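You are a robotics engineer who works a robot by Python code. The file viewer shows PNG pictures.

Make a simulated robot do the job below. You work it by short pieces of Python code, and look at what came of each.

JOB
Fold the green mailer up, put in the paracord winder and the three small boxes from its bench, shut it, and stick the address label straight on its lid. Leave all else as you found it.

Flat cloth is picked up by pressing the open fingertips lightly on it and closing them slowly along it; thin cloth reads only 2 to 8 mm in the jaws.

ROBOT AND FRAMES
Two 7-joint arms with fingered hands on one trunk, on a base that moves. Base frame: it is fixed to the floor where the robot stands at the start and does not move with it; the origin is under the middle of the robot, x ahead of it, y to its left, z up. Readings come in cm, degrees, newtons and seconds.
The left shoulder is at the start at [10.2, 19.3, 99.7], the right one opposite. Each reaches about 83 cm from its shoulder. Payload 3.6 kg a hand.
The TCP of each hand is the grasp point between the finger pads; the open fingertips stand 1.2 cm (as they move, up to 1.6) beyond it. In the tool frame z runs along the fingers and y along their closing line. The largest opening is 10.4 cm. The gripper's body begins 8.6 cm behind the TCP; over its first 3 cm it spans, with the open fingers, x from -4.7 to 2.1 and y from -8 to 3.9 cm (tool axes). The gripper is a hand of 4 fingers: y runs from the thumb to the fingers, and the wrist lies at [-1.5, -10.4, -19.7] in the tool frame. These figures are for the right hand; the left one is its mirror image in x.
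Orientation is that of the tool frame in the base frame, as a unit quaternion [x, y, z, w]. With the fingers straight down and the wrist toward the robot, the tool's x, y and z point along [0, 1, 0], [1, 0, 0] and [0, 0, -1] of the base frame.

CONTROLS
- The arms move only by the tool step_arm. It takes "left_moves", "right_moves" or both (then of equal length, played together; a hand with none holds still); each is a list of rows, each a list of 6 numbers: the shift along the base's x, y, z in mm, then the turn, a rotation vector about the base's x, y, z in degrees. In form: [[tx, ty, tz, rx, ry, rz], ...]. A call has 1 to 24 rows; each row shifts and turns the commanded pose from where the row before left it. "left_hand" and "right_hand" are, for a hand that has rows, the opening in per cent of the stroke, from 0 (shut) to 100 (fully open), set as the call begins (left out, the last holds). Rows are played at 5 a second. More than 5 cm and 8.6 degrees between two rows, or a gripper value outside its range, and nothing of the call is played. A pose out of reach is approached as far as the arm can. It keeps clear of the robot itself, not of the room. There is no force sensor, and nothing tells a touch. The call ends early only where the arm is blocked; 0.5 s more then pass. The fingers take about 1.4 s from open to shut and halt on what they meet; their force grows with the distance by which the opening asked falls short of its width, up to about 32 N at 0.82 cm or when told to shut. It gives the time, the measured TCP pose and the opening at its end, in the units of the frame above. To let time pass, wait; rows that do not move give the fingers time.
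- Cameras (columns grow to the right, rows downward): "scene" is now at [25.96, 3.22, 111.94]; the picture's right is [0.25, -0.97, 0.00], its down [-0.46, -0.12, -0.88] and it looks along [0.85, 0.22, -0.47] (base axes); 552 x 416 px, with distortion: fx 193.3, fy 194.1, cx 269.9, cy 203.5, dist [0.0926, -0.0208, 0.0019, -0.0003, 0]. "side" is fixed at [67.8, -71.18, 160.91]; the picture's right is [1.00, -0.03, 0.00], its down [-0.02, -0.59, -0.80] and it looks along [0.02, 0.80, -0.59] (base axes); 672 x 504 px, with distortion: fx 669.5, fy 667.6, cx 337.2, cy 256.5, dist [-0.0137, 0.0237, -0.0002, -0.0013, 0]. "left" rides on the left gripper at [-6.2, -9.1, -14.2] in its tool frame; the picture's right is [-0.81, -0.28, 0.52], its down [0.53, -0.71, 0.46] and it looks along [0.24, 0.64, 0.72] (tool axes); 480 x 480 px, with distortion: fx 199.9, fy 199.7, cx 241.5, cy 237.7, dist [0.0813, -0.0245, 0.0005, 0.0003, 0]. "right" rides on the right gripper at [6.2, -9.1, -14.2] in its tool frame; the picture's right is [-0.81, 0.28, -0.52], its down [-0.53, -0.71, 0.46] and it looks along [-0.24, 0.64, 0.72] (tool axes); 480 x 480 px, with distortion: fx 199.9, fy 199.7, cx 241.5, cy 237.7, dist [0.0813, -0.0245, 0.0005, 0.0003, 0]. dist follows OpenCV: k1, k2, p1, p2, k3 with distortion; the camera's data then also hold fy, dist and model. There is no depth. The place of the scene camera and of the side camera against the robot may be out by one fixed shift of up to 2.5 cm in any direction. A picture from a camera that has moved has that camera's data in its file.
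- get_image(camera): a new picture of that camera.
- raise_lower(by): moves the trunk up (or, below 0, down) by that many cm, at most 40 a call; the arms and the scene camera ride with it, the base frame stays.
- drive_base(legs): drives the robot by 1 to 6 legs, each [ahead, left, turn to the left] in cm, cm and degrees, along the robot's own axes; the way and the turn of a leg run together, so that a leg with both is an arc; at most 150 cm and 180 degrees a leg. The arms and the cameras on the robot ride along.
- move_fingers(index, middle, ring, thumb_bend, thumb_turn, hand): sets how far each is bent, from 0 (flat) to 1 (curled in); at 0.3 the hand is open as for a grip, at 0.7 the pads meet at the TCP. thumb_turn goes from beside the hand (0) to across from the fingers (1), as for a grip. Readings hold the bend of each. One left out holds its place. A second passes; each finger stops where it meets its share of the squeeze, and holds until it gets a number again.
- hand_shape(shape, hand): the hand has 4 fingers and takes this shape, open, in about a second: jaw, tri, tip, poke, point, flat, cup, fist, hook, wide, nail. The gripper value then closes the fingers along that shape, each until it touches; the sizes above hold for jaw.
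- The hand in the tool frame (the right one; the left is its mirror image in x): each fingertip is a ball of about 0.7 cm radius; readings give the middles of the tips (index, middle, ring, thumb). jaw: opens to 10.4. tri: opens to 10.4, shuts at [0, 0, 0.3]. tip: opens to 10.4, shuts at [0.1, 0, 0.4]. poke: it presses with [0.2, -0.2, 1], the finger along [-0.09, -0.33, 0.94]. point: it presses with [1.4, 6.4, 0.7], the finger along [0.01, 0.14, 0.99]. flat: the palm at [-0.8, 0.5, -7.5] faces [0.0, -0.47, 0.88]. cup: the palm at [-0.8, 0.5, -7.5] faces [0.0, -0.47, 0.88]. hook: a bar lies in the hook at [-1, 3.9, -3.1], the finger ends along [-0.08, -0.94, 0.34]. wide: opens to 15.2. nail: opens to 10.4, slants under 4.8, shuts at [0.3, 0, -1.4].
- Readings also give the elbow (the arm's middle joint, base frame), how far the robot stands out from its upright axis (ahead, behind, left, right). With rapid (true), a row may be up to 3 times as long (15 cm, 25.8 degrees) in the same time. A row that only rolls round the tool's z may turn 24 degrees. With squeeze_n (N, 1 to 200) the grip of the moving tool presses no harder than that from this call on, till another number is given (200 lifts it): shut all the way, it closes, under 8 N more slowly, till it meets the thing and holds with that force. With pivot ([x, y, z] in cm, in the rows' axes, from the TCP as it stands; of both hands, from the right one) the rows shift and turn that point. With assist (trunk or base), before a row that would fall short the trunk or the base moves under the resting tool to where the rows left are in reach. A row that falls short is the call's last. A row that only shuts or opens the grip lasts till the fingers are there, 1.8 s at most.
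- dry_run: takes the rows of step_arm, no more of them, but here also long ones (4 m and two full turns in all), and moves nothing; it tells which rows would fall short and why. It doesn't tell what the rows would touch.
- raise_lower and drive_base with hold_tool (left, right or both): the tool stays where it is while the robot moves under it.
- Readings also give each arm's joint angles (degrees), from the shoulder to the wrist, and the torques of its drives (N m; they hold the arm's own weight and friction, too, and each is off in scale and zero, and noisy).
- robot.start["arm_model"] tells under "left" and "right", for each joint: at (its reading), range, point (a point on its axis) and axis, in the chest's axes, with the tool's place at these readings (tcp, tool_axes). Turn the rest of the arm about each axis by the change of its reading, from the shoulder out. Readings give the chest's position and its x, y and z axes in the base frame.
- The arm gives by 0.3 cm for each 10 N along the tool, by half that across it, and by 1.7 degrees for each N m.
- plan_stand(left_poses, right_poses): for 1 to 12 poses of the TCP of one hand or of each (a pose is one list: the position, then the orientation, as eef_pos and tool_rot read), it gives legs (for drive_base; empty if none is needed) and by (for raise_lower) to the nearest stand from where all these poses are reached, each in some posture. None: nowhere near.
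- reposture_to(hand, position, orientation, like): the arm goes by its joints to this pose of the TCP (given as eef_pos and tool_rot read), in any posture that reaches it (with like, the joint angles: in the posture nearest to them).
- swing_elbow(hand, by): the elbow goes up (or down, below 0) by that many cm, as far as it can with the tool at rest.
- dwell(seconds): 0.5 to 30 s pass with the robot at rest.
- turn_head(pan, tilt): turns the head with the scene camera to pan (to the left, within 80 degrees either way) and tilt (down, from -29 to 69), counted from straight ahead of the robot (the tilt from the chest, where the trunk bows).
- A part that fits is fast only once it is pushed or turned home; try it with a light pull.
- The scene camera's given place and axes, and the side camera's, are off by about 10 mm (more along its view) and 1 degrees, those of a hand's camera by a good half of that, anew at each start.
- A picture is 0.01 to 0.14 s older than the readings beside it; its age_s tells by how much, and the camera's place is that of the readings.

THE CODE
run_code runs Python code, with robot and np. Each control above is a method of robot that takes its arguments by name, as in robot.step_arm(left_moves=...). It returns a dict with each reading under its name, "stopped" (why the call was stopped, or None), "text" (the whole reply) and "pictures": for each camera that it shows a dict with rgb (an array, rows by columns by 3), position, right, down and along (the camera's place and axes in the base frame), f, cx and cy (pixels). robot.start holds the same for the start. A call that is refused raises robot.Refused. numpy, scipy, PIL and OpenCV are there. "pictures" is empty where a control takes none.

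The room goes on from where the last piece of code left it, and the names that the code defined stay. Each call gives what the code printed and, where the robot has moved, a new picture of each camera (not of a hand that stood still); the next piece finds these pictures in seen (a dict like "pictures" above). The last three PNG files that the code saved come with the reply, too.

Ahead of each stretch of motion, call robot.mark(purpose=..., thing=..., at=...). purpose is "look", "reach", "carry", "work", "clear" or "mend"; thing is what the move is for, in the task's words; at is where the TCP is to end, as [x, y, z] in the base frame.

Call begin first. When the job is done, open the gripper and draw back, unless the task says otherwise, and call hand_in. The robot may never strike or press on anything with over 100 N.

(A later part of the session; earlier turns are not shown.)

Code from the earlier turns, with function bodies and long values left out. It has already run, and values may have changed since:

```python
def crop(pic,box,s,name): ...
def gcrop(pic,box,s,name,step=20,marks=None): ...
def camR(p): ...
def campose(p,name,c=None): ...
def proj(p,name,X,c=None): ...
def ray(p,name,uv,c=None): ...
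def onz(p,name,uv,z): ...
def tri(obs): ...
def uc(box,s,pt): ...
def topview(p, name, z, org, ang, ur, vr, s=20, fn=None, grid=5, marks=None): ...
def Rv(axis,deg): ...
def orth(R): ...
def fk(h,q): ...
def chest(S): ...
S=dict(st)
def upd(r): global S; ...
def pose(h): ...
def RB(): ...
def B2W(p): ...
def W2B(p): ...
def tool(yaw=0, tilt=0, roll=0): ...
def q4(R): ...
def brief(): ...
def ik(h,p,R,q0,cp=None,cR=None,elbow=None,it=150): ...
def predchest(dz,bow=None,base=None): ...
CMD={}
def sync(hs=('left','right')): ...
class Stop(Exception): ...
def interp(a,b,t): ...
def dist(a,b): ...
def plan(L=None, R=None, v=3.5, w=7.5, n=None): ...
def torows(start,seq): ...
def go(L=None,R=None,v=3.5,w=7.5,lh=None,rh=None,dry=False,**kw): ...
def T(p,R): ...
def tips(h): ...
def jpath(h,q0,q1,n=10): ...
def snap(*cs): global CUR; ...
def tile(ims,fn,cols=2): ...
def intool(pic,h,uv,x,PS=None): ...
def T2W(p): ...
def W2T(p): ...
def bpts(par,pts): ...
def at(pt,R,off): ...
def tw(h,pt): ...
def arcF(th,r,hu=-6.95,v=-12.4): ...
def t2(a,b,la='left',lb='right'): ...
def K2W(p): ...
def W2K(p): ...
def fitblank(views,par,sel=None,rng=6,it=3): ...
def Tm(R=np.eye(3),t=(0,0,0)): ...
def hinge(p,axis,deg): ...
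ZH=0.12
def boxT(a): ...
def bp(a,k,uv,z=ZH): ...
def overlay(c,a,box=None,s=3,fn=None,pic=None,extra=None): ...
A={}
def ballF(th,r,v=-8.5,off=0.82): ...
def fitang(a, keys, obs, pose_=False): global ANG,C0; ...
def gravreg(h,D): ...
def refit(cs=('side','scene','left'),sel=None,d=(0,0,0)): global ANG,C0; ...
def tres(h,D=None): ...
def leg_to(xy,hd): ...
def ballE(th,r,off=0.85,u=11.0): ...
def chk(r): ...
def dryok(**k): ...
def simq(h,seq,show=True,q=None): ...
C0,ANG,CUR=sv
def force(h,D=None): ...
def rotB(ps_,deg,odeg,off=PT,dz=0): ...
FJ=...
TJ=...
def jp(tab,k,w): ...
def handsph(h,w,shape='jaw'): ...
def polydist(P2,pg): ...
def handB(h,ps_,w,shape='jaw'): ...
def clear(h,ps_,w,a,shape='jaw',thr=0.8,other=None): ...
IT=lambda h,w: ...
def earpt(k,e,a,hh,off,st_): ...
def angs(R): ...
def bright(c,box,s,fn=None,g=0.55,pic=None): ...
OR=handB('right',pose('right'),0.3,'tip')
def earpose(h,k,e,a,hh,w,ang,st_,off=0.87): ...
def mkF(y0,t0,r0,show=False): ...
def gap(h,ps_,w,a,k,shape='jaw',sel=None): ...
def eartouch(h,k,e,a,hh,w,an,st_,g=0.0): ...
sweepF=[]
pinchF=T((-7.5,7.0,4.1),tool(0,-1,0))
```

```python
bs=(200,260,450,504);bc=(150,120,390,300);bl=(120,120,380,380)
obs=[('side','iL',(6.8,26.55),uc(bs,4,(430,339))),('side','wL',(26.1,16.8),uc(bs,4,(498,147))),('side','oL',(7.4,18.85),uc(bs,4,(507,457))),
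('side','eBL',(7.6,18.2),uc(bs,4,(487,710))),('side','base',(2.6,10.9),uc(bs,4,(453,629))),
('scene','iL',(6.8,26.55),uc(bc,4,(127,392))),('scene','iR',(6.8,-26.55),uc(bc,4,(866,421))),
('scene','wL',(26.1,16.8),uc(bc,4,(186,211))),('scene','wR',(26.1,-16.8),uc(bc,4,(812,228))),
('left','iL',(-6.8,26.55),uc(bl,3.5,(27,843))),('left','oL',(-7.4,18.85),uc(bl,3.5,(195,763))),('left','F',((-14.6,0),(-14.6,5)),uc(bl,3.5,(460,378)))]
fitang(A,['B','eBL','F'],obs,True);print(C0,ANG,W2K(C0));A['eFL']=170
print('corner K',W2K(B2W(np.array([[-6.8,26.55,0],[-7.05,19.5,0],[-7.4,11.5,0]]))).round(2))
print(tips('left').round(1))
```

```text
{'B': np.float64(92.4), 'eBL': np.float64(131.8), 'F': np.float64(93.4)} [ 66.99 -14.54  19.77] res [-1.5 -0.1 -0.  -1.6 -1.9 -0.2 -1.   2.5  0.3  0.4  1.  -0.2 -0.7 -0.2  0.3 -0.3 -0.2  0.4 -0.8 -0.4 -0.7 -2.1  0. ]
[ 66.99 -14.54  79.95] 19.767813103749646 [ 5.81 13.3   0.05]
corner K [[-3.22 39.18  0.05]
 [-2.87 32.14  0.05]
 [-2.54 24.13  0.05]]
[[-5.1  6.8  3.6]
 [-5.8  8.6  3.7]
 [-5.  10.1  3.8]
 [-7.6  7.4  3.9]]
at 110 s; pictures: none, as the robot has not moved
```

```python
MT=lambda h,w:np.r_[-1.1*(1 if h=='right' else -1),jp(FJ,'tip',w)]
TT=lambda w:np.r_[0,jp(TJ,'tip',w)]
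relF=[T((-6.1,8.2,4.0),tool(2,-2,0)),T((-4.9,9.6,4.0),tool(6,-2,0)),T((-4.8,11.3,4.1),tool(8,-2,-3)),T((-5.6,14.0,4.8),tool(0,0,-8))]
def flapstate(psi):
    th=np.interp(psi,[0,20,45,70,90,110,130,150,170,270],[0,19,35,48,58,68,78,86,90,90]);ph=(psi-th)/2
    return dict(oL=th,sL=ph,iL=ph)
A3=dict(A,F=83,eFL=91,eBL=91,B=89.5)
def mkscoop(y0,t0,w,show=False):
    o=[]
    o.append(at((-7.5,19.5,4.5),tool(y0*0.45,t0*0.3,-8),MT('left',w)))
    o.append(at((-10.0,24.5,1.0),tool(y0*0.8,t0*0.75,-3),MT('left',w)))
    o.append(at((-9.4,25.6,-2.6),tool(y0,t0,0),MT('left',w)))
    o.append(at((-5.8,24.0,-2.9),tool(y0,t0,0),MT('left',w)))
    for psi,u,s in ((15,-5.7,0),(40,-5.2,0.15),(65,-4.0,0.45),(90,-2.2,0.8),(110,-0.9,1),(130,-0.4,1),(150,-0.4,1)):
        b=dict(A3,**flapstate(psi));R=tool(y0+(-90-y0)*s,t0+(np.interp(psi,[0,110,130,150],[55,55,52,46])-t0)*s,0)
        for off in np.arange(4,0.5,-0.05):
            ps=at(bp(b,'iL',(u,19.5+4.6),ZH-off)[0],R,MT('left',w))
            if gap('left',ps,w,b,'iL',sel=('idx','mid','ring'))<=0: break
        o.append(ps)
        if show: print(psi,'mid',W2B(ps[0]+R@MT('left',w)).round(1),'th',W2B(ps[0]+R@TT(w)).round(1),clear('left',ps,w,b,'jaw',0.8,OR))
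    return o
endp=[at((-1.5,12.45,5),tool(-90,t,0),TT(5.5)) for t in (35,20,5)]
for y0,t0 in ((-30,45),(-45,45),(-45,55),(-60,50),(-70,50)):
    sc=mkscoop(y0,t0,7.5);seq=plan(L=relF+sc+endp,v=2,w=5)['left'];Q=np.array(simq('left',seq,show=False))
    print((y0,t0),'min',Q.min(0).round(),'max',Q.max(0).round(),'maxstep',np.abs(np.diff(Q,axis=0)).max().round(),'end',Q[-1].round(),'min|q6|',np.abs(Q[:,5]).min().round())
```

```text
(-30, 45) min [ -35.   36.  -58.   80.  -89. -100.   37.] max [ 69.  66.   9. 143.  17.  80. 132.] maxstep 16.0 end [ 69.  50. -58. 110. -89.  62. 132.] min|q6| 4.0
(-45, 45) min [ -10.   36. -146.   88. -134. -100.   63.] max [131.  93. -21. 143.  17.  34. 171.] maxstep 72.0 end [ 113.   51. -116.  110.  -63.   33.  122.] min|q6| 3.0
(-45, 55) min [ -14.   36. -146.   77. -134. -100.   63.] max [131.  91. -21. 143.  17.  34. 171.] maxstep 58.0 end [ 113.   51. -116.  110.  -63.   33.  122.] min|q6| 3.0
(-60, 50) min [ -65.   36.  -56.   92. -119. -103.   63.] max [ 45. 146.  25. 143.  17.  -5. 171.] maxstep 51.0 end [ -41.  146.   25.  120. -101.   -5.  171.] min|q6| 5.0
(-70, 50) min [ -65.   36.  -56.   88. -119. -103.   63.] max [ 45. 146.  25. 143.  17.  -5. 171.] maxstep 44.0 end [ -41.  146.   25.  120. -101.   -5.  171.] min|q6| 5.0
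at 110 s; pictures: none, as the robot has not moved
```

```python
def mkscoop(y0,t0,w,show=False,pre=None):
    o=[]
    for p,an in (pre or (((-6.5,19.0,5.0),(-3,12,-5)),((-9.3,23.0,2.5),(-10,30,-2)),((-10.0,25.4,-2.6),(y0*0.8,t0,0)))): o.append(at(p,tool(*an),MT('left',w)))
    o.append(at((-5.3,23.7,-3.1),tool(y0,t0,0),MT('left',w)))
    for psi,u,s in ((15,-5.2,0.03),(40,-4.9,0.2),(65,-3.8,0.45),(90,-2.2,0.75),(110,-0.9,0.92),(130,-0.4,1),(150,-0.4,1)):
        b=dict(A3,**flapstate(psi));R=tool(y0+(-90-y0)*s,t0+(np.interp(psi,[0,110,130,150],[55,55,52,46])-t0)*s,0)
        for off in np.arange(4,0.5,-0.05):
            ps=at(bp(b,'iL',(u,19.5+4.4),ZH-off)[0],R,MT('left',w))
            if gap('left',ps,w,b,'iL',sel=('idx','mid','ring'))<=0: break
        o.append(ps)
        if show: print(psi,'mid',W2B(ps[0]+R@MT('left',w)).round(1),'th',W2B(ps[0]+R@TT(w)).round(1),clear('left',ps,w,b,'jaw',0.8,OR))
    return o
sc=mkscoop(-28,50,7.5,True)
seq=plan(L=relF+sc+endp,v=3,w=7.5)['left'];Q=np.array(simq('left',seq))
for ps in plan(L=relF+sc[:4],v=2,w=5)['left'][3:]: print(W2B(ps[0]+ps[1]@MT('left',7.5)).round(1),clear('left',ps,7.5,dict(A3,eBL=130),'jaw',0.8,OR))
```

```text
15 mid [-5.2 24.3  0.4] th [-10.8  26.2  -6.4] mid/iL:-0.0 idx/iL:0.1 ring/iL:0.4 ringtip/table:0.4 idxtip/iL:0.5 midtip/table:0.8
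40 mid [-4.9 23.2  5.3] th [-10.   26.1  -1.6] idx/iL:-0.0 idxtip/iL:0.1 mid/iL:0.6
65 mid [-3.8 20.4  9.2] th [-7.9 24.5  2.1] idxtip/iL:-0.0 idx/iL:0.1
90 mid [-2.2 16.9 11.4] th [-4.7 21.8  4.2] idxtip/iL:-0.0 midtip/iL:0.5
110 mid [-0.9 13.7 12. ] th [-2.5 18.9  4.8] idxtip/iL:-0.0 midtip/iL:0.1 ringtip/iL:0.6
130 mid [-0.4 10.7 11.8] th [-1.5 16.3  4.8] idxtip/iL:-0.0 midtip/iL:-0.0 ringtip/iL:0.3
150 mid [-0.4  8.3 10.9] th [-1.5 14.6  4.6] idxtip/iL:-0.0 midtip/iL:-0.0 ringtip/iL:0.3
[  45.   36.  -56.  138.    6. -100.   63.] 0.0 el [-26.  35.  15.] wr [-16.   9.  24.]
[  45.   36.  -53.  137.    6. -100.   65.] 0.0 el [-26.  35.  15.] wr [-15.  10.  24.]
[ 43.  41. -49. 138.   9. -96.  67.] 0.0 el [-28.  37.  16.] wr [-15.  12.  24.]
[ 40.  47. -46. 141.  13. -87.  66.] 0.0 el [-30.  40.  18.] wr [-15.  15.  24.]
[ 37.  55. -43. 142.  17. -77.  65.] 0.0 el [-31.  43.  21.] wr [-16.  18.  24.]
[ 26.  57. -37. 143.  12. -70.  64.] 1.12 el [-35.  43.  21.] wr [-18.  20.  23.]
[ 10.  58. -27. 143.   5. -60.  61.] 2.38 el [-39.  44.  22.] wr [-21.  22.  21.]
[ -7.  58. -16. 143.  -7. -48.  63.] 3.0 el [-44.  44.  23.] wr [-24.  24.  19.]
[-20.  57. -11. 143. -23. -40.  70.] 1.22 el [-48.  43.  25.] wr [-27.  24.  17.]
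[-29.  51.  -4. 140. -34. -29.  72.] 0.0 el [-52.  41.  26.] wr [-30.  26.  16.]
[-34.  37.   4. 134. -43. -10.  71.] 0.0 el [-57.  36.  24.] wr [-32.  28.  12.]
[-31.  27.   9. 126. -43.   7.  67.] 0.0 el [-58.  32.  22.] wr [-32.  30.   9.]
[-27.  21.  13. 117. -41.  22.  60.] 0.0 el [-58.  29.  20.] wr [-33.  32.   6.]
[-22.  18.  15. 107. -38.  35.  55.] 0.0 el [-57.  27.  18.] wr [-33.  33.   2.]
[-17.  17.  16.  97. -35.  47.  49.] 0.0 el [-55.  27.  16.] wr [-33.  35.  -1.]
[-13.  19.  13.  95. -36.  46.  51.] 0.0 el [-53.  28.  15.] wr [-30.  36.  -1.]
[ -9.  22.  10.  93. -38.  46.  53.] 0.0 el [-51.  29.  14.] wr [-27.  36.  -2.]
[-10.  24.  11.  96. -37.  44.  56.] 0.0 el [-51.  30.  15.] wr [-27.  36.   0.]
[-12.  26.  12. 100. -37.  43.  58.] 0.0 el [-51.  31.  16.] wr [-27.  37.   2.]
[-12.  31.  12. 102. -37.  45.  62.] 0.0 el [-51.  34.  17.] wr [-25.  38.   4.]
[-12.  36.  12. 104. -36.  47.  65.] 0.0 el [-50.  36.  18.] wr [-24.  40.   6.]
[ -9.  39.  11. 104. -36.  49.  68.] 0.0 el [-48.  38.  18.] wr [-22.  40.   7.]
[ -6.  43.   9. 103. -36.  52.  70.] 0.0 el [-47.  39.  19.] wr [-20.  41.   9.]
[ -3.  46.   7. 102. -35.  55.  72.] 0.0 el [-45.  40.  19.] wr [-17.  41.  10.]
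[  4.  48.   2.  99. -36.  60.  74.] 0.0 el [-42.  41.  19.] wr [-15.  41.  10.]
[ 12.  49.  -3.  96. -37.  65.  77.] 0.0 el [-39.  41.  19.] wr [-12.  41.  11.]
[ 20.  49.  -8.  92. -38.  70.  79.] 0.0 el [-37.  41.  18.] wr [-9. 41. 11.]
[ 27.  47. -12.  89. -40.  75.  81.] 0.0 el [-34.  40.  18.] wr [-6. 40. 11.]
[ 34.  44. -17.  85. -42.  79.  82.] 0.0 el [-31.  39.  17.] wr [-3. 39. 12.]
[ 40.  42. -22.  84. -46.  80.  85.] 0.0 el [-28.  38.  17.] wr [-0. 36. 12.]
[ 41.  43. -24.  90. -52.  75.  90.] 0.0 el [-28.  39.  17.] wr [-0. 33. 14.]
[ 42.  44. -27.  94. -57.  71.  95.] 0.0 el [-28.  39.  18.] wr [-0. 31. 16.]
[ 44.  45. -30.  98. -63.  68. 100.] 0.0 el [-27.  39.  18.] wr [-0. 29. 17.]
[ 48.  46. -33. 102. -71.  66. 108.] 0.0 el [-26.  40.  19.] wr [-0. 28. 20.]
[ 51.  46. -37. 105. -79.  66. 116.] 0.0 el [-25.  40.  20.] wr [-0. 26. 21.]
[ 55.  46. -40. 108. -87.  68. 124.] 0.0 el [-24.  40.  20.] wr [-0. 23. 23.]
[ 59.  44. -44. 110. -95.  72. 131.] 0.0 el [-22.  39.  21.] wr [-0. 21. 24.]
[-0.8 14.   3.9] idxtip/eFL:0.4 idx/eFL:0.7 thumb/F:0.7 thumb/eFL:0.7
[-1.2 15.   4.3] 
[-2.5 16.   4.5] 
[-3.8 17.   4.6] 
[-5.1 18.   4.8] 
[-6.5 19.   5. ] 
[-7.2 20.   4.4] 
[-7.8 21.   3.8] 
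[-8.6 22.   3.1] 
[-9.3 23.   2.5] 
[-9.4 23.5  1.5] 
[-9.5 23.9  0.5] 
[-9.7 24.4 -0.5] 
[-9.8 24.9 -1.6] 
[-10.   25.4  -2.6] 
[-8.4 24.8 -2.8] 
[-6.9 24.3 -2.9] ring/iL:0.4 ringtip/iL:0.6
[-5.3 23.7 -3.1] ring/iL:-0.5 mid/iL:-0.1 ringtip/table:0.4 idx/iL:0.5 ringtip/iL:0.8 midtip/table:0.8
at 110 s; pictures: none, as the robot has not moved
```

```python
pre=(((-3.0,20.0,5.0),(-6,0,-12)),((-6.8,26.3,4.2),(-13,12,-12)),((-9.6,28.0,0.6),(-19,32,-6)),((-9.0,26.2,-3.0),(-26,48,0)))
sc=mkscoop(-28,50,7.5,False,pre)
sc[4]=at((-5.5,23.9,-3.4),tool(-28,50,0),MT('left',7.5))
seq=plan(L=relF+sc[:6],v=3,w=7.5)['left'];Q=np.array(simq('left',seq))
for ps in plan(L=relF+sc[:5],v=2,w=5)['left'][3:]: print(W2B(ps[0]+ps[1]@MT('left',7.5)).round(1),clear('left',ps,7.5,dict(A3,eBL=130),'jaw',0.8,OR))
dryok(L=relF+sc[:5]);dryok(L=relF+sc+endp)
```

```text
[  45.   36.  -56.  138.    6. -100.   63.] 0.0 el [-26.  35.  15.] wr [-16.   9.  24.]
[  45.   36.  -53.  137.    6. -100.   65.] 0.0 el [-26.  35.  15.] wr [-15.  10.  24.]
[ 43.  41. -49. 138.   9. -96.  67.] 0.0 el [-28.  37.  16.] wr [-15.  12.  24.]
[ 40.  47. -46. 141.  13. -87.  66.] 0.0 el [-30.  40.  18.] wr [-15.  15.  24.]
[ 37.  55. -43. 142.  17. -77.  65.] 0.0 el [-31.  43.  21.] wr [-16.  18.  24.]
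[ 33.  66. -39. 142.  23. -65.  66.] 0.0 el [-33.  46.  25.] wr [-17.  22.  24.]
[ 29.  78. -38. 142.  27. -50.  67.] 0.0 el [-35.  48.  31.] wr [-17.  26.  25.]
[ 24.  88. -41. 141.  12. -37.  81.] 0.0 el [-35.  49.  37.] wr [-20.  29.  23.]
[ 25.  95. -51. 139. -13. -28. 102.] 0.0 el [-36.  49.  40.] wr [-22.  32.  22.]
[ 30.  99. -63. 136. -43. -25. 127.] 0.0 el [-36.  49.  42.] wr [-24.  34.  20.]
[ 27.  96. -68. 132. -67. -33. 142.] 0.0 el [-36.  49.  40.] wr [-27.  35.  17.]
[ 24.  92. -72. 126. -83. -41. 150.] 0.0 el [-37.  49.  38.] wr [-29.  36.  13.]
[ 22.  88. -74. 119. -95. -50. 155.] 0.0 el [-37.  49.  35.] wr [-31.  37.  10.]
[  22.   82.  -75.  112. -102.  -54.  157.] 0.0 el [-37.  48.  32.] wr [-31.  37.   6.]
[  22.   76.  -75.  104. -109.  -59.  160.] 0.0 el [-37.  48.  29.] wr [-31.  37.   3.]
[  23.   70.  -76.   95. -116.  -64.  163.] 0.0 el [-37.  46.  26.] wr [-31.  37.  -1.]
[  26.   68.  -76.   94. -117.  -61.  164.] 0.0 el [-37.  46.  25.] wr [-29.  37.  -1.]
[  28.   66.  -75.   92. -118.  -60.  165.] 0.0 el [-36.  45.  24.] wr [-27.  36.  -2.]
[  28.   69.  -75.   96. -118.  -59.  165.] 0.0 el [-36.  46.  26.] wr [-27.  37.  -0.]
[  29.   72.  -75.  100. -118.  -58.  165.] 0.0 el [-36.  47.  27.] wr [-27.  37.   2.]
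[-0.8 14.   3.9] idxtip/eFL:0.4 idx/eFL:0.7 thumb/F:0.7 thumb/eFL:0.7
[-1.2 15.   4.3] 
[-1.8 16.7  4.5] 
[-2.4 18.3  4.8] 
[-3. 20.  5.] 
[-3.9 21.6  4.8] 
[-4.9 23.1  4.6] 
[-5.8 24.7  4.4] 
[-6.8 26.3  4.2] 
[-7.3 26.6  3.5] 
[-7.8 27.   2.8] 
[-8.4 27.3  2.1] 
[-9.  27.7  1.3] 
[-9.6 28.   0.6] 
[-9.4 27.5 -0.3] 
[-9.3 27.1 -1.2] 
[-9.1 26.6 -2.1] 
[-9.  26.2 -3. ] 
[-7.8 25.4 -3.1] 
[-6.7 24.7 -3.3] ring/iL:0.6
[-5.5 23.9 -3.4] ring/iL:-0.2 mid/iL:0.3 ringtip/table:0.6
dry 18 every row is in reach
left fingertips at the last pose, as now bent (base frame): [[51.8, 4.5, 74.6], [51.6, 6.3, 74.1], [52.2, 7.8, 74.7], [50.1, 5.3, 72.9]]
dry 38 every row is in reach
left fingertips at the last pose, as now bent (base frame): [[62.6, -8.9, 85.2], [64.0, -7.7, 85.3], [65.7, -7.8, 85.4], [62.3, -6.4, 85.3]]
at 110 s; pictures: scene, side
```

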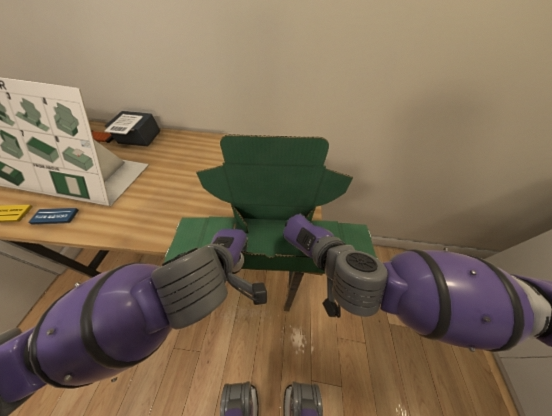

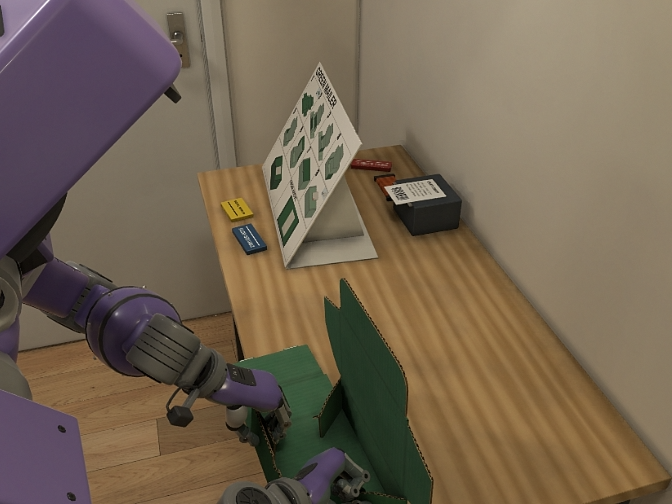

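```python
q_rel=simq('left',relF,show=False)[-1]
def test(pre,y0,t0,show=False,q=None):
    sc=mkscoop(y0,t0,7.5,False,pre);sc[len(pre)]=at((-5.5,23.9,-3.4),tool(y0,t0,0),MT('left',7.5))
    W=[relF[-1]]+sc+endp;seq=[];idx=[]
    for a_,b_ in zip(W[:-1],W[1:]):
        m=int(np.ceil(max(dist(a_,b_)[0]/2,dist(a_,b_)[1]/5)));seq+=[interp(a_,b_,(i+1)/m) for i in range(m)];idx.append(len(seq)-1)
    q=q_rel if q is None else q;Q=[];E=[]
    for p,R in seq:
        q,e,El,Wr=ik('left',p,R,q);Q.append(q);E.append(e)
        if show: print(q.round(),round(e,2),W2B(El).round(),W2B(Wr).round())
    Q=np.array(Q);print('scoop',Q[idx[len(pre)]].round(),'end',Q[-1].round(),'maxstep',np.abs(np.diff(Q,axis=0)).max().round(),'min|q6|',np.abs(Q[:,5]).min().round(),'err',round(max(E),2),'q2max',Q[:,1].max().round())
    return sc
for yc in (-25,-32,-40,-48,-56,-65,-75):
    y0=max(yc,-45)
    pre=(((-2.5,19.5,5.0),(yc*0.5,0,-6)),((-6.0,25.5,4.5),(yc*0.9,10,-3)),((-9.6,28.0,0.6),(yc,32,0)),((-8.8,26.6,-3.0),((yc+y0)/2,48,0)))
    print(yc,end=' ');test(pre,y0,50)
```

```text
-25 scoop [  29.   66.  -79.   94. -113.  -61.  160.] end [ 113.   51. -116.  110.  -63.   33.  122.] maxstep 58.0 min|q6| 3.0 err 10.18 q2max 98.0
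-32 scoop [  42.   67.  -92.   90. -117.  -64.  167.] end [ 113.   51. -116.  110.  -63.   33.  122.] maxstep 58.0 min|q6| 3.0 err 10.18 q2max 99.0
-40 scoop [  76.   60. -138.   84.   71.   78.  -11.] end [ 134.   39. -146.  110.  -16.   19.   85.] maxstep 44.0 min|q6| 2.0 err 0.01 q2max 100.0
-48 scoop [ 16.  62. -47.  81.  21.  56.  18.] end [ 88.  54. -83. 110. -80.  49. 130.] maxstep 16.0 min|q6| 3.0 err 0.0 q2max 105.0
-56 scoop [ 127.  107. -146.  120.  163.  -24. -118.] end [ 86.  54. -81. 110.  99. -50. -50.] maxstep 93.0 min|q6| 13.0 err 15.16 q2max 111.0
-65 scoop [ 127.  107. -146.  120.  163.  -24. -118.] end [ 86.  54. -81. 110.  99. -50. -50.] maxstep 93.0 min|q6| 20.0 err 15.16 q2max 111.0
-75 scoop [   1.   44.  -10.   81.  163.  -55. -136.] end [ 67.  49. -56. 110.  90. -64. -48.] maxstep 17.0 min|q6| 28.0 err 0.0 q2max 90.0
at 110 s; pictures: none, as the robot has not moved
```

```python
pre=(((-1.6,17.5,5.2),(-18,0,-5)),((-2.8,23.5,5.6),(-48,2,-2)),((-5.0,28.5,4.6),(-70,18,0)),((-7.6,29.6,0.6),(-72,38,0)),((-7.4,28.0,-2.9),(-68,50,0)))
def mkscoop(y0,t0,w,show=False,pre=None):
    o=[at(p,tool(*an),MT('left',w)) for p,an in pre]
    o.append(at((-6.2,23.8,-3.4),tool(y0,t0,0),MT('left',w)))
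    for psi,u,s in ((15,-6.1,0.0),(40,-5.4,0.1),(65,-4.0,0.35),(90,-2.2,0.7),(110,-0.9,0.92),(130,-0.4,1),(150,-0.4,1)):
        b=dict(A3,**flapstate(psi));R=tool(y0+(-90-y0)*s,t0+(np.interp(psi,[0,110,130,150],[55,55,52,46])-t0)*s,0)
        for off in np.arange(4,0.5,-0.05):
            ps=at(bp(b,'iL',(u,19.5+4.4),ZH-off)[0],R,MT('left',w))
            if gap('left',ps,w,b,'iL',sel=('idx','mid','ring'))<=0: break
        o.append(ps)
        if show: print(psi,'mid',W2B(ps[0]+R@MT('left',w)).round(1),'th',W2B(ps[0]+R@TT(w)).round(1),clear('left',ps,w,b,'jaw',0.8,OR))
    return o
sc=mkscoop(-68,52,7.5,True,pre)
seq=plan(L=relF+sc+endp,v=3,w=7.5)['left'];Q=np.array(simq('left',seq))
for ps in plan(L=relF+sc[:6],v=2,w=5)['left'][3:]: print(W2B(ps[0]+ps[1]@MT('left',7.5)).round(1),clear('left',ps,7.5,dict(A3,eBL=130),'jaw',0.8,OR))
dryok(L=relF+sc[:6])
```

```text
15 mid [-6.1 24.2  0.7] th [-9.2 29.  -6.3] mid/iL:-0.0 ring/iL:0.4 ringtip/table:0.6 midtip/iL:0.7 ringtip/iL:0.7
40 mid [-5.4 22.7  6. ] th [-8.3 27.6 -1. ] idx/iL:-0.0 idxtip/iL:0.0 mid/iL:0.2 midtip/iL:0.3 ring/iL:0.6 ringtip/iL:0.7
65 mid [-4.  20.   9.4] th [-6.4 25.1  2.3] idxtip/iL:-0.0 idx/iL:0.2 midtip/iL:0.4 mid/iL:0.6
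90 mid [-2.2 16.6 11.4] th [-3.9 21.8  4.2] idxtip/iL:-0.0 midtip/iL:0.2 ringtip/iL:0.6
110 mid [-0.9 13.6 12. ] th [-2.2 18.8  4.7] idxtip/iL:-0.0 midtip/iL:0.0 ringtip/iL:0.4
130 mid [-0.4 10.7 11.8] th [-1.5 16.3  4.8] idxtip/iL:-0.0 midtip/iL:-0.0 ringtip/iL:0.3
150 mid [-0.4  8.3 10.9] th [-1.5 14.6  4.6] idxtip/iL:-0.0 midtip/iL:-0.0 ringtip/iL:0.3
[  45.   36.  -56.  138.    6. -100.   63.] 0.0 el [-26.  35.  15.] wr [-16.   9.  24.]
[  45.   36.  -53.  137.    6. -100.   65.] 0.0 el [-26.  35.  15.] wr [-15.  10.  24.]
[ 43.  41. -49. 138.   9. -96.  67.] 0.0 el [-28.  37.  16.] wr [-15.  12.  24.]
[ 40.  47. -46. 141.  13. -87.  66.] 0.0 el [-30.  40.  18.] wr [-15.  15.  24.]
[ 37.  55. -43. 142.  17. -77.  65.] 0.0 el [-31.  43.  21.] wr [-16.  18.  24.]
[ 37.  60. -42. 142.  23. -70.  60.] 0.0 el [-32.  44.  23.] wr [-16.  20.  24.]
[ 37.  66. -41. 141.  28. -64.  55.] 0.0 el [-32.  46.  26.] wr [-15.  22.  25.]
[ 38.  71. -41. 140.  34. -57.  48.] 0.0 el [-33.  47.  28.] wr [-15.  24.  25.]
[ 38.  76. -42. 138.  40. -48.  40.] 0.0 el [-33.  48.  31.] wr [-15.  27.  25.]
[ 39.  81. -42. 135.  48. -40.  30.] 0.0 el [-34.  49.  33.] wr [-14.  29.  25.]
[ 39.  85. -43. 132.  59. -34.  16.] 0.0 el [-34.  49.  35.] wr [-14.  31.  25.]
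[ 39.  87. -44. 129.  73. -30.  -3.] 0.0 el [-35.  49.  37.] wr [-13.  34.  25.]
[ 39.  89. -43. 125.  89. -29. -23.] 0.0 el [-35.  49.  38.] wr [-12.  36.  25.]
[ 39.  91. -46. 120. 114. -26. -53.] 0.0 el [-35.  49.  38.] wr [-12.  39.  24.]
[ 39.  91. -48. 113. 135. -30. -80.] 0.0 el [-35.  49.  38.] wr [-12.  42.  22.]
[ 38.  90. -49. 106. 148. -38. -98.] 0.0 el [-35.  49.  38.] wr [-12.  45.  21.]
[  37.   87.  -48.   98.  153.  -48. -109.] 0.0 el [-35.  49.  36.] wr [-12.  48.  19.]
[  34.   84.  -48.   91.  161.  -54. -120.] 0.0 el [-35.  49.  34.] wr [-13.  50.  15.]
[  26.   77.  -41.   82.  163.  -63. -126.] 0.0 el [-35.  48.  31.] wr [-14.  51.  11.]
[  26.   70.  -39.   72.  163.  -73. -130.] 0.0 el [-35.  47.  27.] wr [-15.  53.   7.]
[  26.   62.  -37.   64.  163.  -79. -132.] 0.0 el [-35.  45.  23.] wr [-16.  52.   3.]
[  28.   54.  -37.   53.  163.  -86. -135.] 0.0 el [-34.  42.  20.] wr [-16.  51.  -1.]
[  28.   52.  -37.   56.  163.  -83. -135.] 0.0 el [-34.  42.  19.] wr [-16.  49.  -2.]
[  28.   51.  -37.   57.  163.  -81. -135.] 0.0 el [-34.  41.  18.] wr [-15.  47.  -3.]
[  25.   54.  -34.   64.  163.  -78. -133.] 0.0 el [-35.  42.  20.] wr [-15.  47.  -1.]
[  22.   56.  -30.   69.  163.  -76. -131.] 0.0 el [-36.  43.  21.] wr [-15.  48.   1.]
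[  19.   59.  -26.   76.  163.  -73. -128.] 0.0 el [-37.  44.  22.] wr [-14.  47.   4.]
[  17.   61.  -23.   82.  163.  -71. -125.] 0.0 el [-37.  45.  23.] wr [-13.  46.   6.]
[  20.   62.  -24.   85.  162.  -71. -121.] 0.0 el [-36.  45.  23.] wr [-12.  45.   8.]
[  24.   62.  -26.   86.  160.  -71. -118.] 0.0 el [-35.  45.  23.] wr [-10.  44.  10.]
[  30.   60.  -29.   86.  157.  -73. -114.] 0.0 el [-33.  44.  23.] wr [-7. 43. 10.]
[  36.   57.  -31.   84.  154.  -75. -110.] 0.0 el [-31.  43.  22.] wr [-5. 41. 11.]
[  40.   54.  -33.   83.  152.  -76. -108.] 0.0 el [-30.  43.  21.] wr [-3. 40. 11.]
[  44.   52.  -35.   82.  150.  -77. -106.] 0.0 el [-29.  42.  21.] wr [-1. 39. 11.]
[  47.   50.  -38.   84.  146.  -74. -103.] 0.0 el [-27.  41.  20.] wr [ 0. 36. 12.]
[ 49.  51. -40.  90. 140. -67. -98.] 0.0 el [-27.  41.  21.] wr [ 0. 33. 14.]
[ 51.  52. -43.  94. 135. -63. -93.] 0.0 el [-26.  42.  21.] wr [ 0. 31. 16.]
[ 54.  53. -46.  98. 129. -59. -86.] 0.0 el [-26.  42.  22.] wr [ 0. 29. 17.]
[ 58.  54. -50. 102. 120. -57. -78.] 0.0 el [-25.  42.  23.] wr [ 0. 28. 20.]
[ 62.  54. -54. 105. 110. -56. -68.] 0.0 el [-24.  42.  24.] wr [ 0. 26. 21.]
[ 67.  53. -57. 108. 101. -58. -58.] 0.0 el [-22.  42.  25.] wr [ 0. 23. 23.]
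[ 70.  51. -61. 110.  92. -61. -49.] 0.0 el [-21.  41.  25.] wr [ 0. 21. 24.]
[-0.8 14.   3.9] idxtip/eFL:0.4 idx/eFL:0.7 thumb/F:0.7 thumb/eFL:0.7
[-1.2 15.   4.3] 
[-1.2 15.7  4.5] 
[-1.3 16.3  4.8] 
[-1.4 16.9  5. ] 
[-1.6 17.5  5.2] 
[-1.7 18.3  5.3] 
[-1.8 19.2  5.3] 
[-2.  20.   5.4] 
[-2.1 20.9  5.4] 
[-2.3 21.7  5.5] 
[-2.6 22.6  5.5] 
[-2.8 23.5  5.6] 
[-3.1 24.3  5.4] 
[-3.5 25.1  5.3] 
[-3.8 25.9  5.1] 
[-4.2 26.7  4.9] 
[-4.6 27.6  4.8] 
[-5.  28.5  4.6] 
[-5.5 28.7  3.8] 
[-6.  28.9  3. ] 
[-6.5 29.1  2.2] 
[-7.1 29.3  1.4] 
[-7.6 29.6  0.6] 
[-7.5 29.1 -0.6] 
[-7.5 28.5 -1.7] 
[-7.4 28.  -2.9] 
[-7.  26.6 -3.1] 
[-6.6 25.2 -3.2] mid/iL:0.4 ring/iL:0.7
[-6.2 23.8 -3.4] mid/iL:-0.2 ring/iL:0.1 ringtip/table:0.3 ring/table:0.6
dry 24 every row is in reach
left fingertips at the last pose, as now bent (base frame): [[50.7, 5.7, 74.6], [51.7, 7.2, 74.1], [53.1, 8.0, 74.7], [49.9, 7.3, 72.8]]
at 110 s; pictures: scene, side
```

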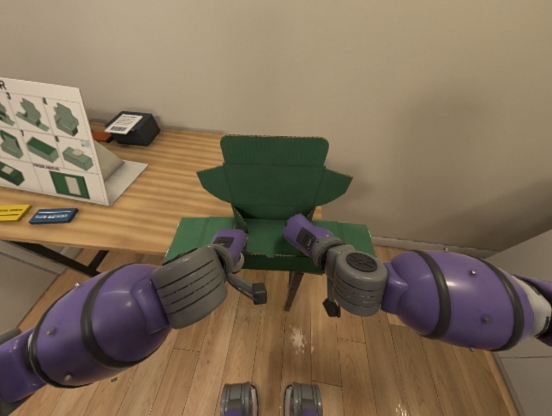

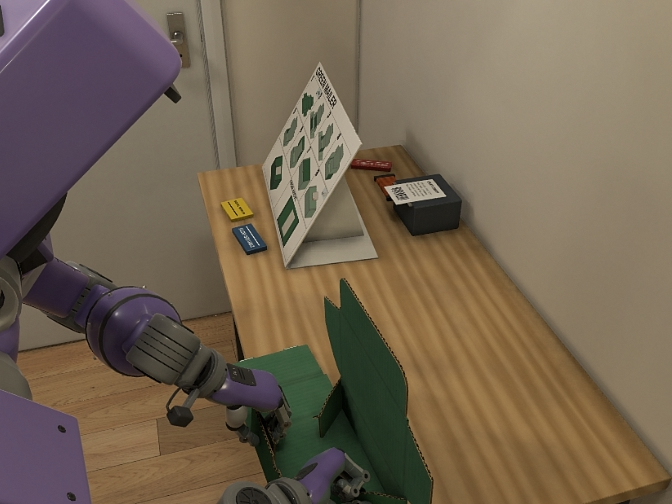

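```python
pre=(((-1.6,17.5,5.2),(-18,0,-5)),((-2.8,23.5,5.6),(-48,2,-2)),((-5.0,28.0,4.6),(-70,17,0)),((-7.6,29.4,0.6),(-72,36,0)),((-7.4,28.0,-2.9),(-69,48,0)))
sc=mkscoop(-69,49,7.5,False,pre)
R0=CMD['right'];Rrel=(R0[0]+RB()@np.array([0.25,0,1.0]),R0[1])
try:
    chk(robot.dwell(seconds=1.5))
    robot.mark(purpose="clear",thing="left front ear of the mailer",at=[float(x) for x in relF[-1][0]])
    r=go(L=relF,v=2.2,w=7.5,lh=35)
    robot.mark(purpose="reach",thing="left side wall of the mailer",at=[float(x) for x in sc[4][0]])
    r=go(L=sc[:5],R=[R0,interp(R0,Rrel,0.6),Rrel],v=4,w=8.2,lh=49)
except Stop as e: print('STOP',e)
snap();brief();print(tips('left').round(1));print(force('left'),force('right'))
A.update(F=83,eFL=91,eBL=91,B=89)
overlay('side',A,(180,260,480,504),3.2,'a.png')
overlay('scene',A,(130,110,410,310),3.4,'b.png')
overlay('left',A,None,2,'c.png')
```

```text
t 117.2 stop None robot [28.41, -30.06, 22.5] chest [32.54, -28.53, 120.31] bow 23.7
left B [-9.67 30.54 -6.08] w 7.29 wide q [27.4, 54.1, -34.3, 54.5, 159.7, -84.9, -133.5] elbow [-34.23  42.39  20.1 ]
right B [ 2.98 -8.19  4.2 ] w 0.0 tip q [65.8, 48.9, -85.1, 130.2, -14.0, -62.1, 23.5] elbow [-18.89 -41.48  22.22]
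[[ -9.1  27.3  -3.1]
 [ -7.5  27.9  -3.1]
 [ -6.   28.7  -2.9]
 [-10.7  33.2  -9.6]]
[ 0.6 -0.2  1. ] [-0.4  1.4 -4.3]
at 117 s; pictures: scene, right, left, side, a.png, b.png, c.png
```

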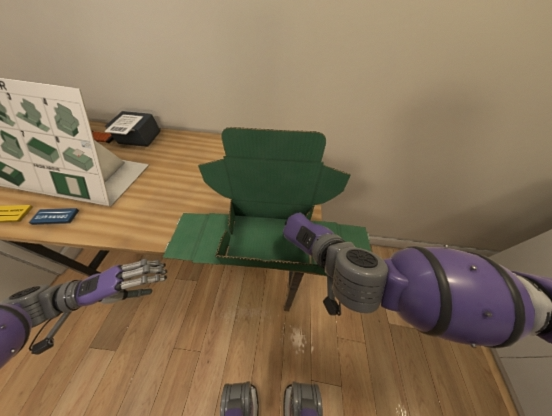

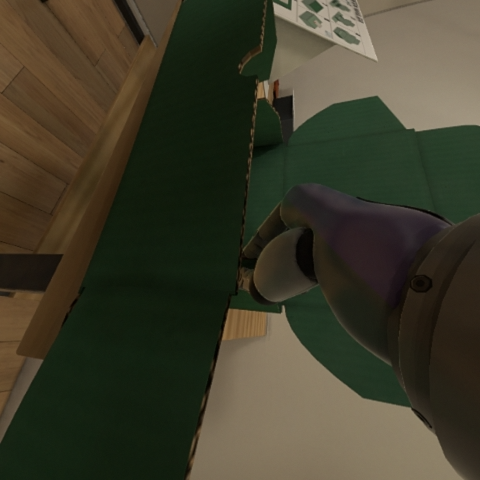

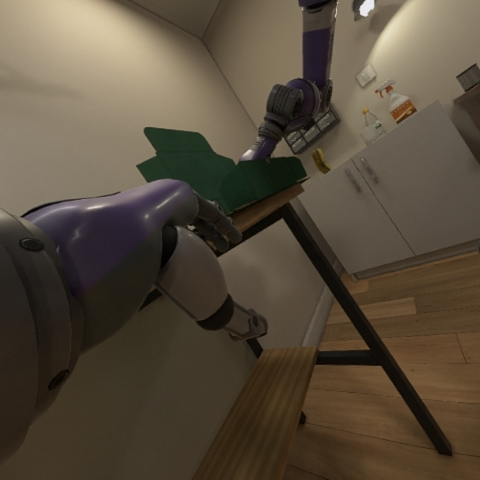

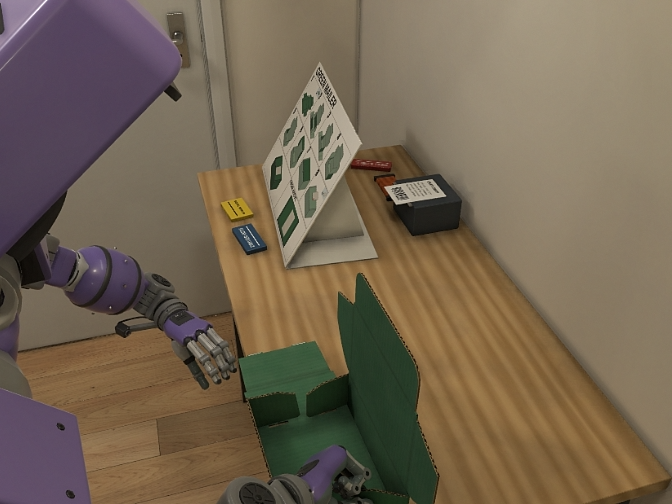

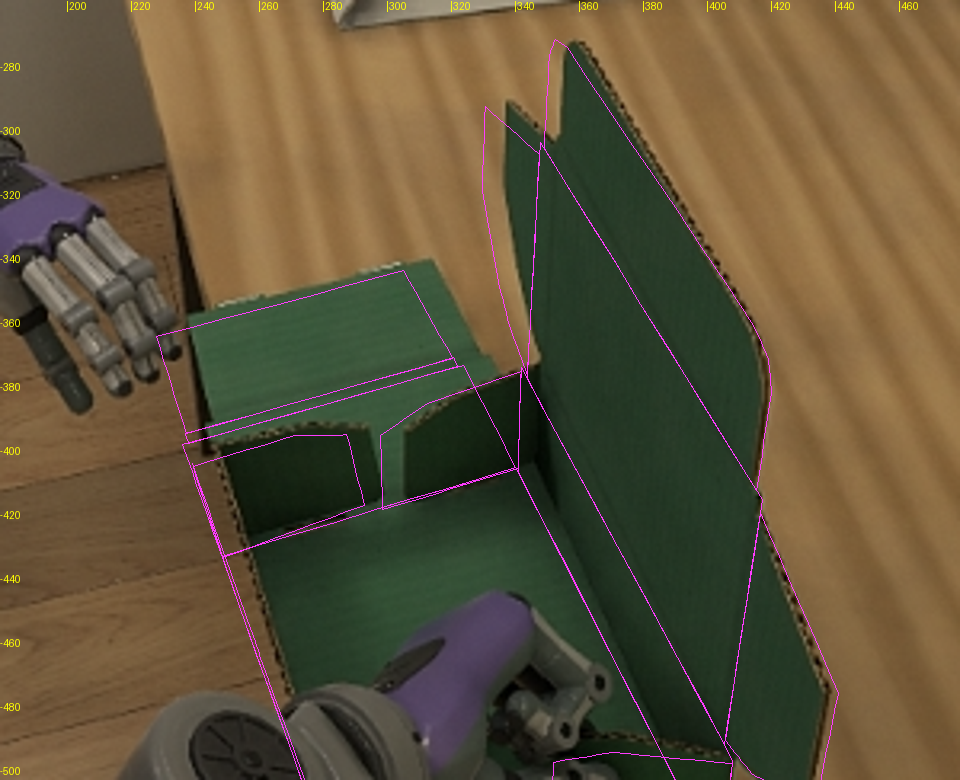

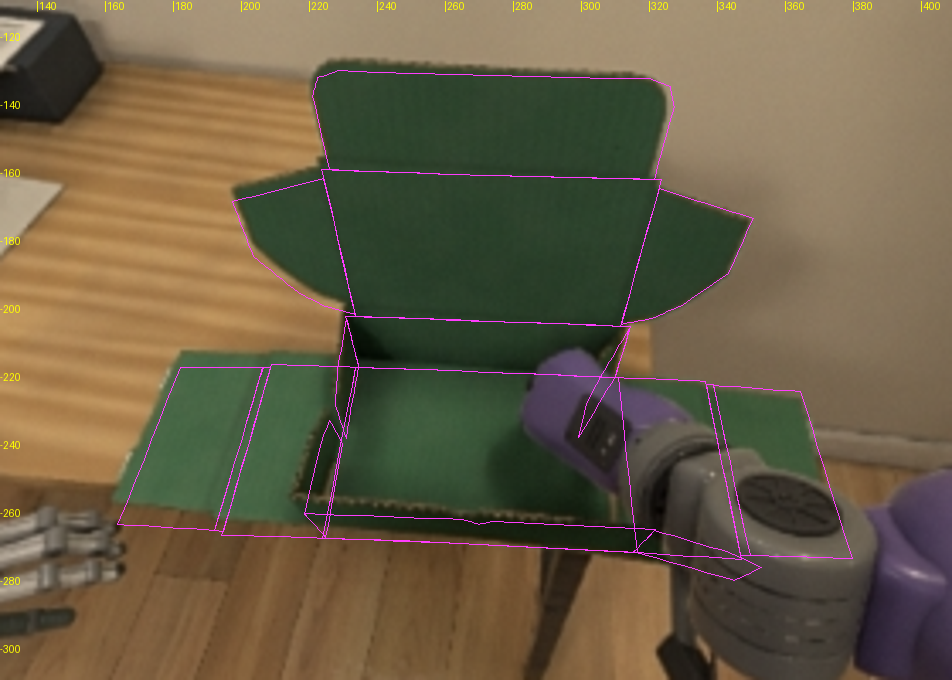

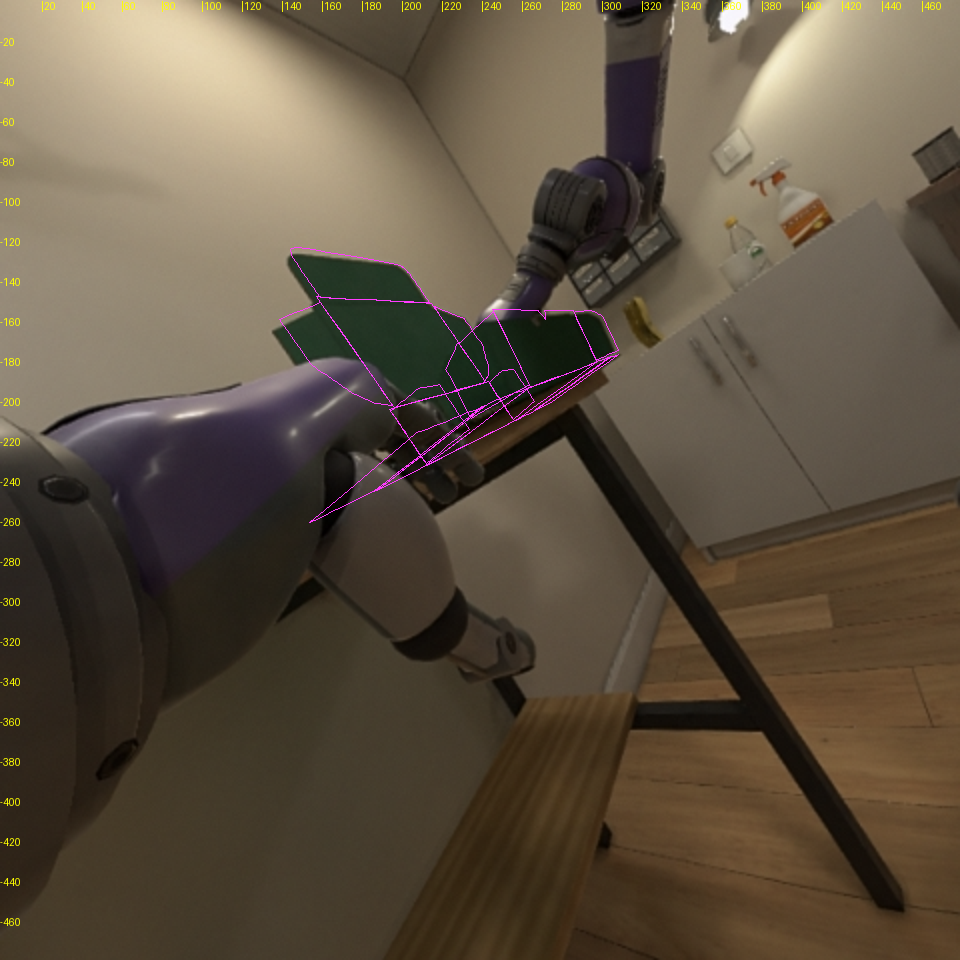

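```python
bs=(220,260,450,504);bc=(150,115,390,285)
bright('side',bs,4,'a.png',0.8);bright('scene',bc,4,'b.png',0.7);bright('left',(120,110,330,280),4.5,'c.png',0.6)
```

```text
at 117 s; pictures: a.png, b.png, c.png
```

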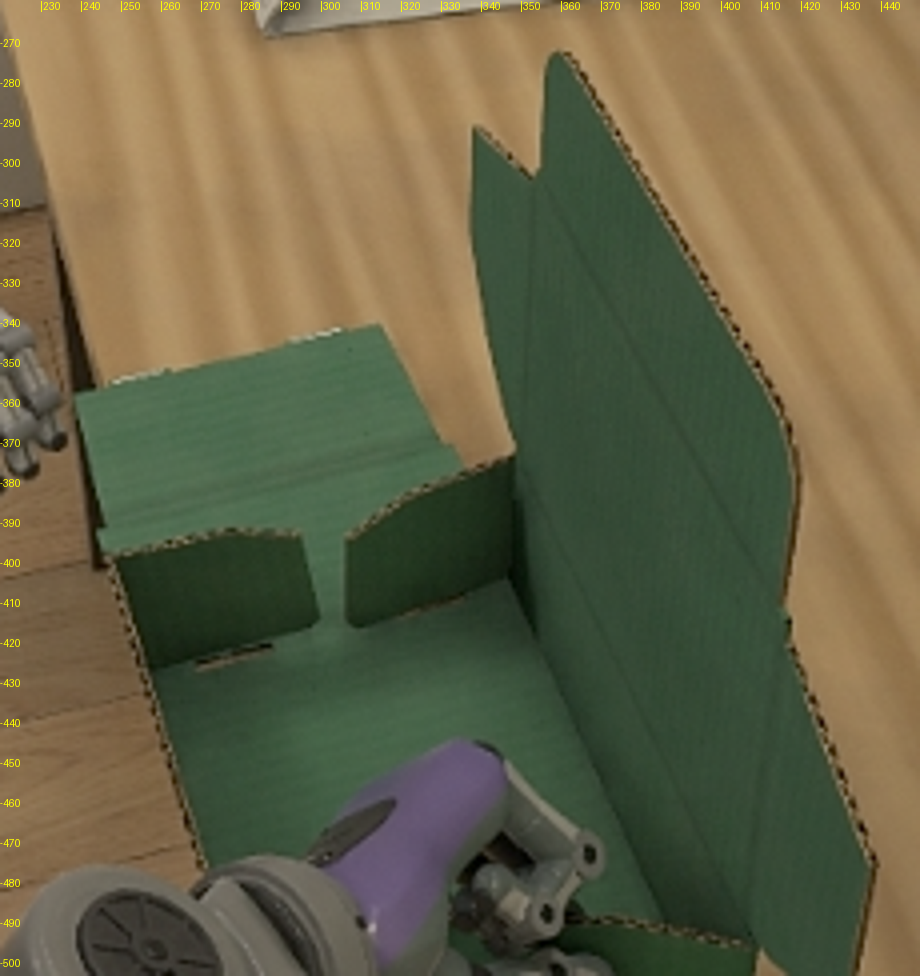

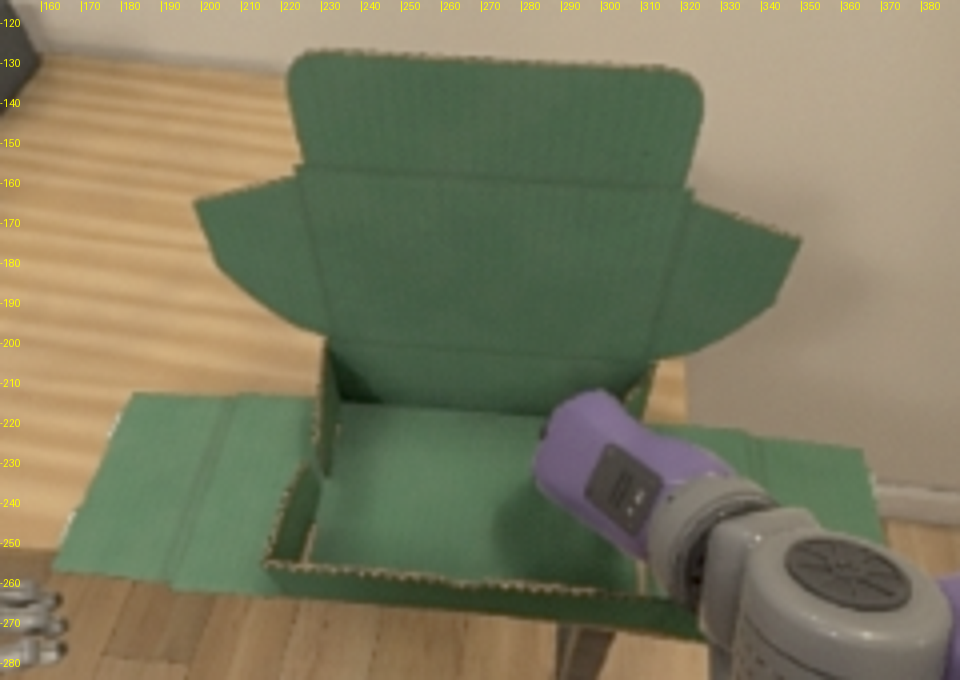

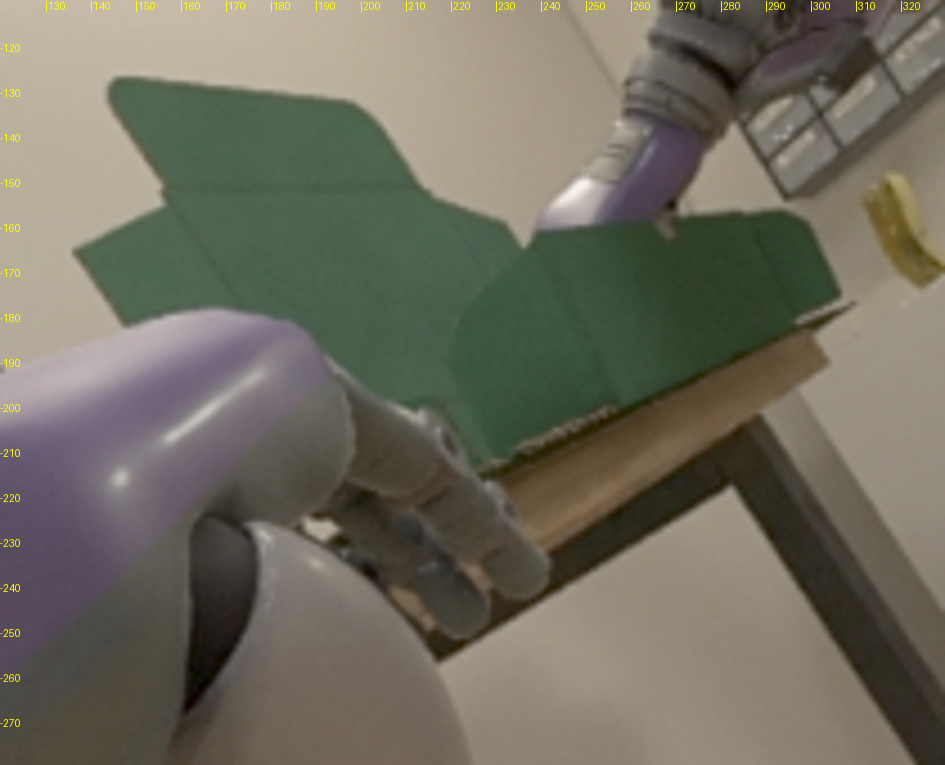

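```python
obs=[('side','iL',(6.8,26.55),uc(bs,4,(381,324))),('side','iL',(-6.8,26.55),uc(bs,4,(76,395))),('side','wL',(26.1,16.8),uc(bs,4,(474,126))),('side','oL',(7.4,18.85),uc(bs,4,(453,446))),('side','oL',(-7.4,18.85),uc(bs,4,(96,530))),
('side','eBL',(7.6,18.2),uc(bs,4,(348,629))),('side','eBL',(12.8,18.2),uc(bs,4,(345,538))),('side','eFL',(-7.6,18.2),uc(bs,4,(320,622))),('side','eFL',(-12.8,18.2),uc(bs,4,(302,535))),
('side','base',(-2.6,10.9),uc(bs,4,(272,648))),('side','base',(-5.1,10.9),uc(bs,4,(196,666))),('side','F',(-14.6,11.2),uc(bs,4,(108,556))),('side','B',(14.6,11.2),uc(bs,4,(517,455))),
('scene','iL',(6.8,26.55),uc(bc,4,(133,393))),('scene','iL',(-6.8,26.55),uc(bc,4,(53,571))),('scene','iR',(6.8,-26.55),uc(bc,4,(862,450))),
('scene','wL',(26.1,16.8),uc(bc,4,(194,202))),('scene','wR',(26.1,-16.8),uc(bc,4,(802,239))),('scene','F',(-14.6,11.2),uc(bc,4,(265,564))),('scene','eBL',(7.6,18.2),uc(bc,4,(327,477))),('scene','eFL',(-12.8,18.2),uc(bc,4,(306,467)))]
fitang(A,['B','lid','eBL','F','eFL'],obs,True);print(C0,ANG,W2K(C0))
print('corner K',W2K(B2W(np.array([[-6.8,26.55,0],[-7.05,19.5,0],[-7.4,11.5,0]]))).round(2))
print(tips('left').round(1),W2K(B2W(tips('left'))).round(1))
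# table front edge check in the side picture
ed=K2W(np.array([[0,y,0.0] for y in (25,30,35,40,45,50,60,70)]));ed[:,2]=79.95
overlay('side',A,(180,260,480,504),3.2,'a.png',extra=np.r_[ed,B2W(tips('left'))])
overlay('scene',A,(130,110,410,310),3.4,'b.png',extra=np.r_[ed,B2W(tips('left'))])
```

```text
{'B': np.float64(88.6), 'lid': np.float64(0.4), 'eBL': np.float64(95.3), 'F': np.float64(83.7), 'eFL': np.float64(94.1)} [ 67.33 -13.84  17.12] res [ 0.   0.3 -0.8  0.4  0.2 -0.7 -0.8 -0.5  0.5  0.2 -0.7  0.2 -0.1 -0.3  0.1  0.1 -0.3 -0.3 -1.4  0.3  1.6 -0.  -0.7 -0.9  0.  -1.4  1.  -0.2  0.9 -0.6 -0.2
 -0.2  0.5  0.2  0.4  0.6  0.2 -0.3  0.8  1.2  0.6 -2. ]
[ 67.33 -13.84  79.95] 17.118787514019058 [ 6.32 13.89  0.05]
corner K [[-1.5  40.16  0.05]
 [-1.48 33.1   0.05]
 [-1.52 25.1   0.05]]
[[-10.8  26.3  -3.1]
 [ -9.3  26.9  -3.1]
 [ -7.8  27.9  -2.9]
 [-12.7  32.1  -9.6]] [[-5.5 39.7 -3. ]
 [-4.  40.5 -3. ]
 [-2.6 41.4 -2.8]
 [-7.6 45.4 -9.6]]
at 117 s; pictures: a.png, b.png
```

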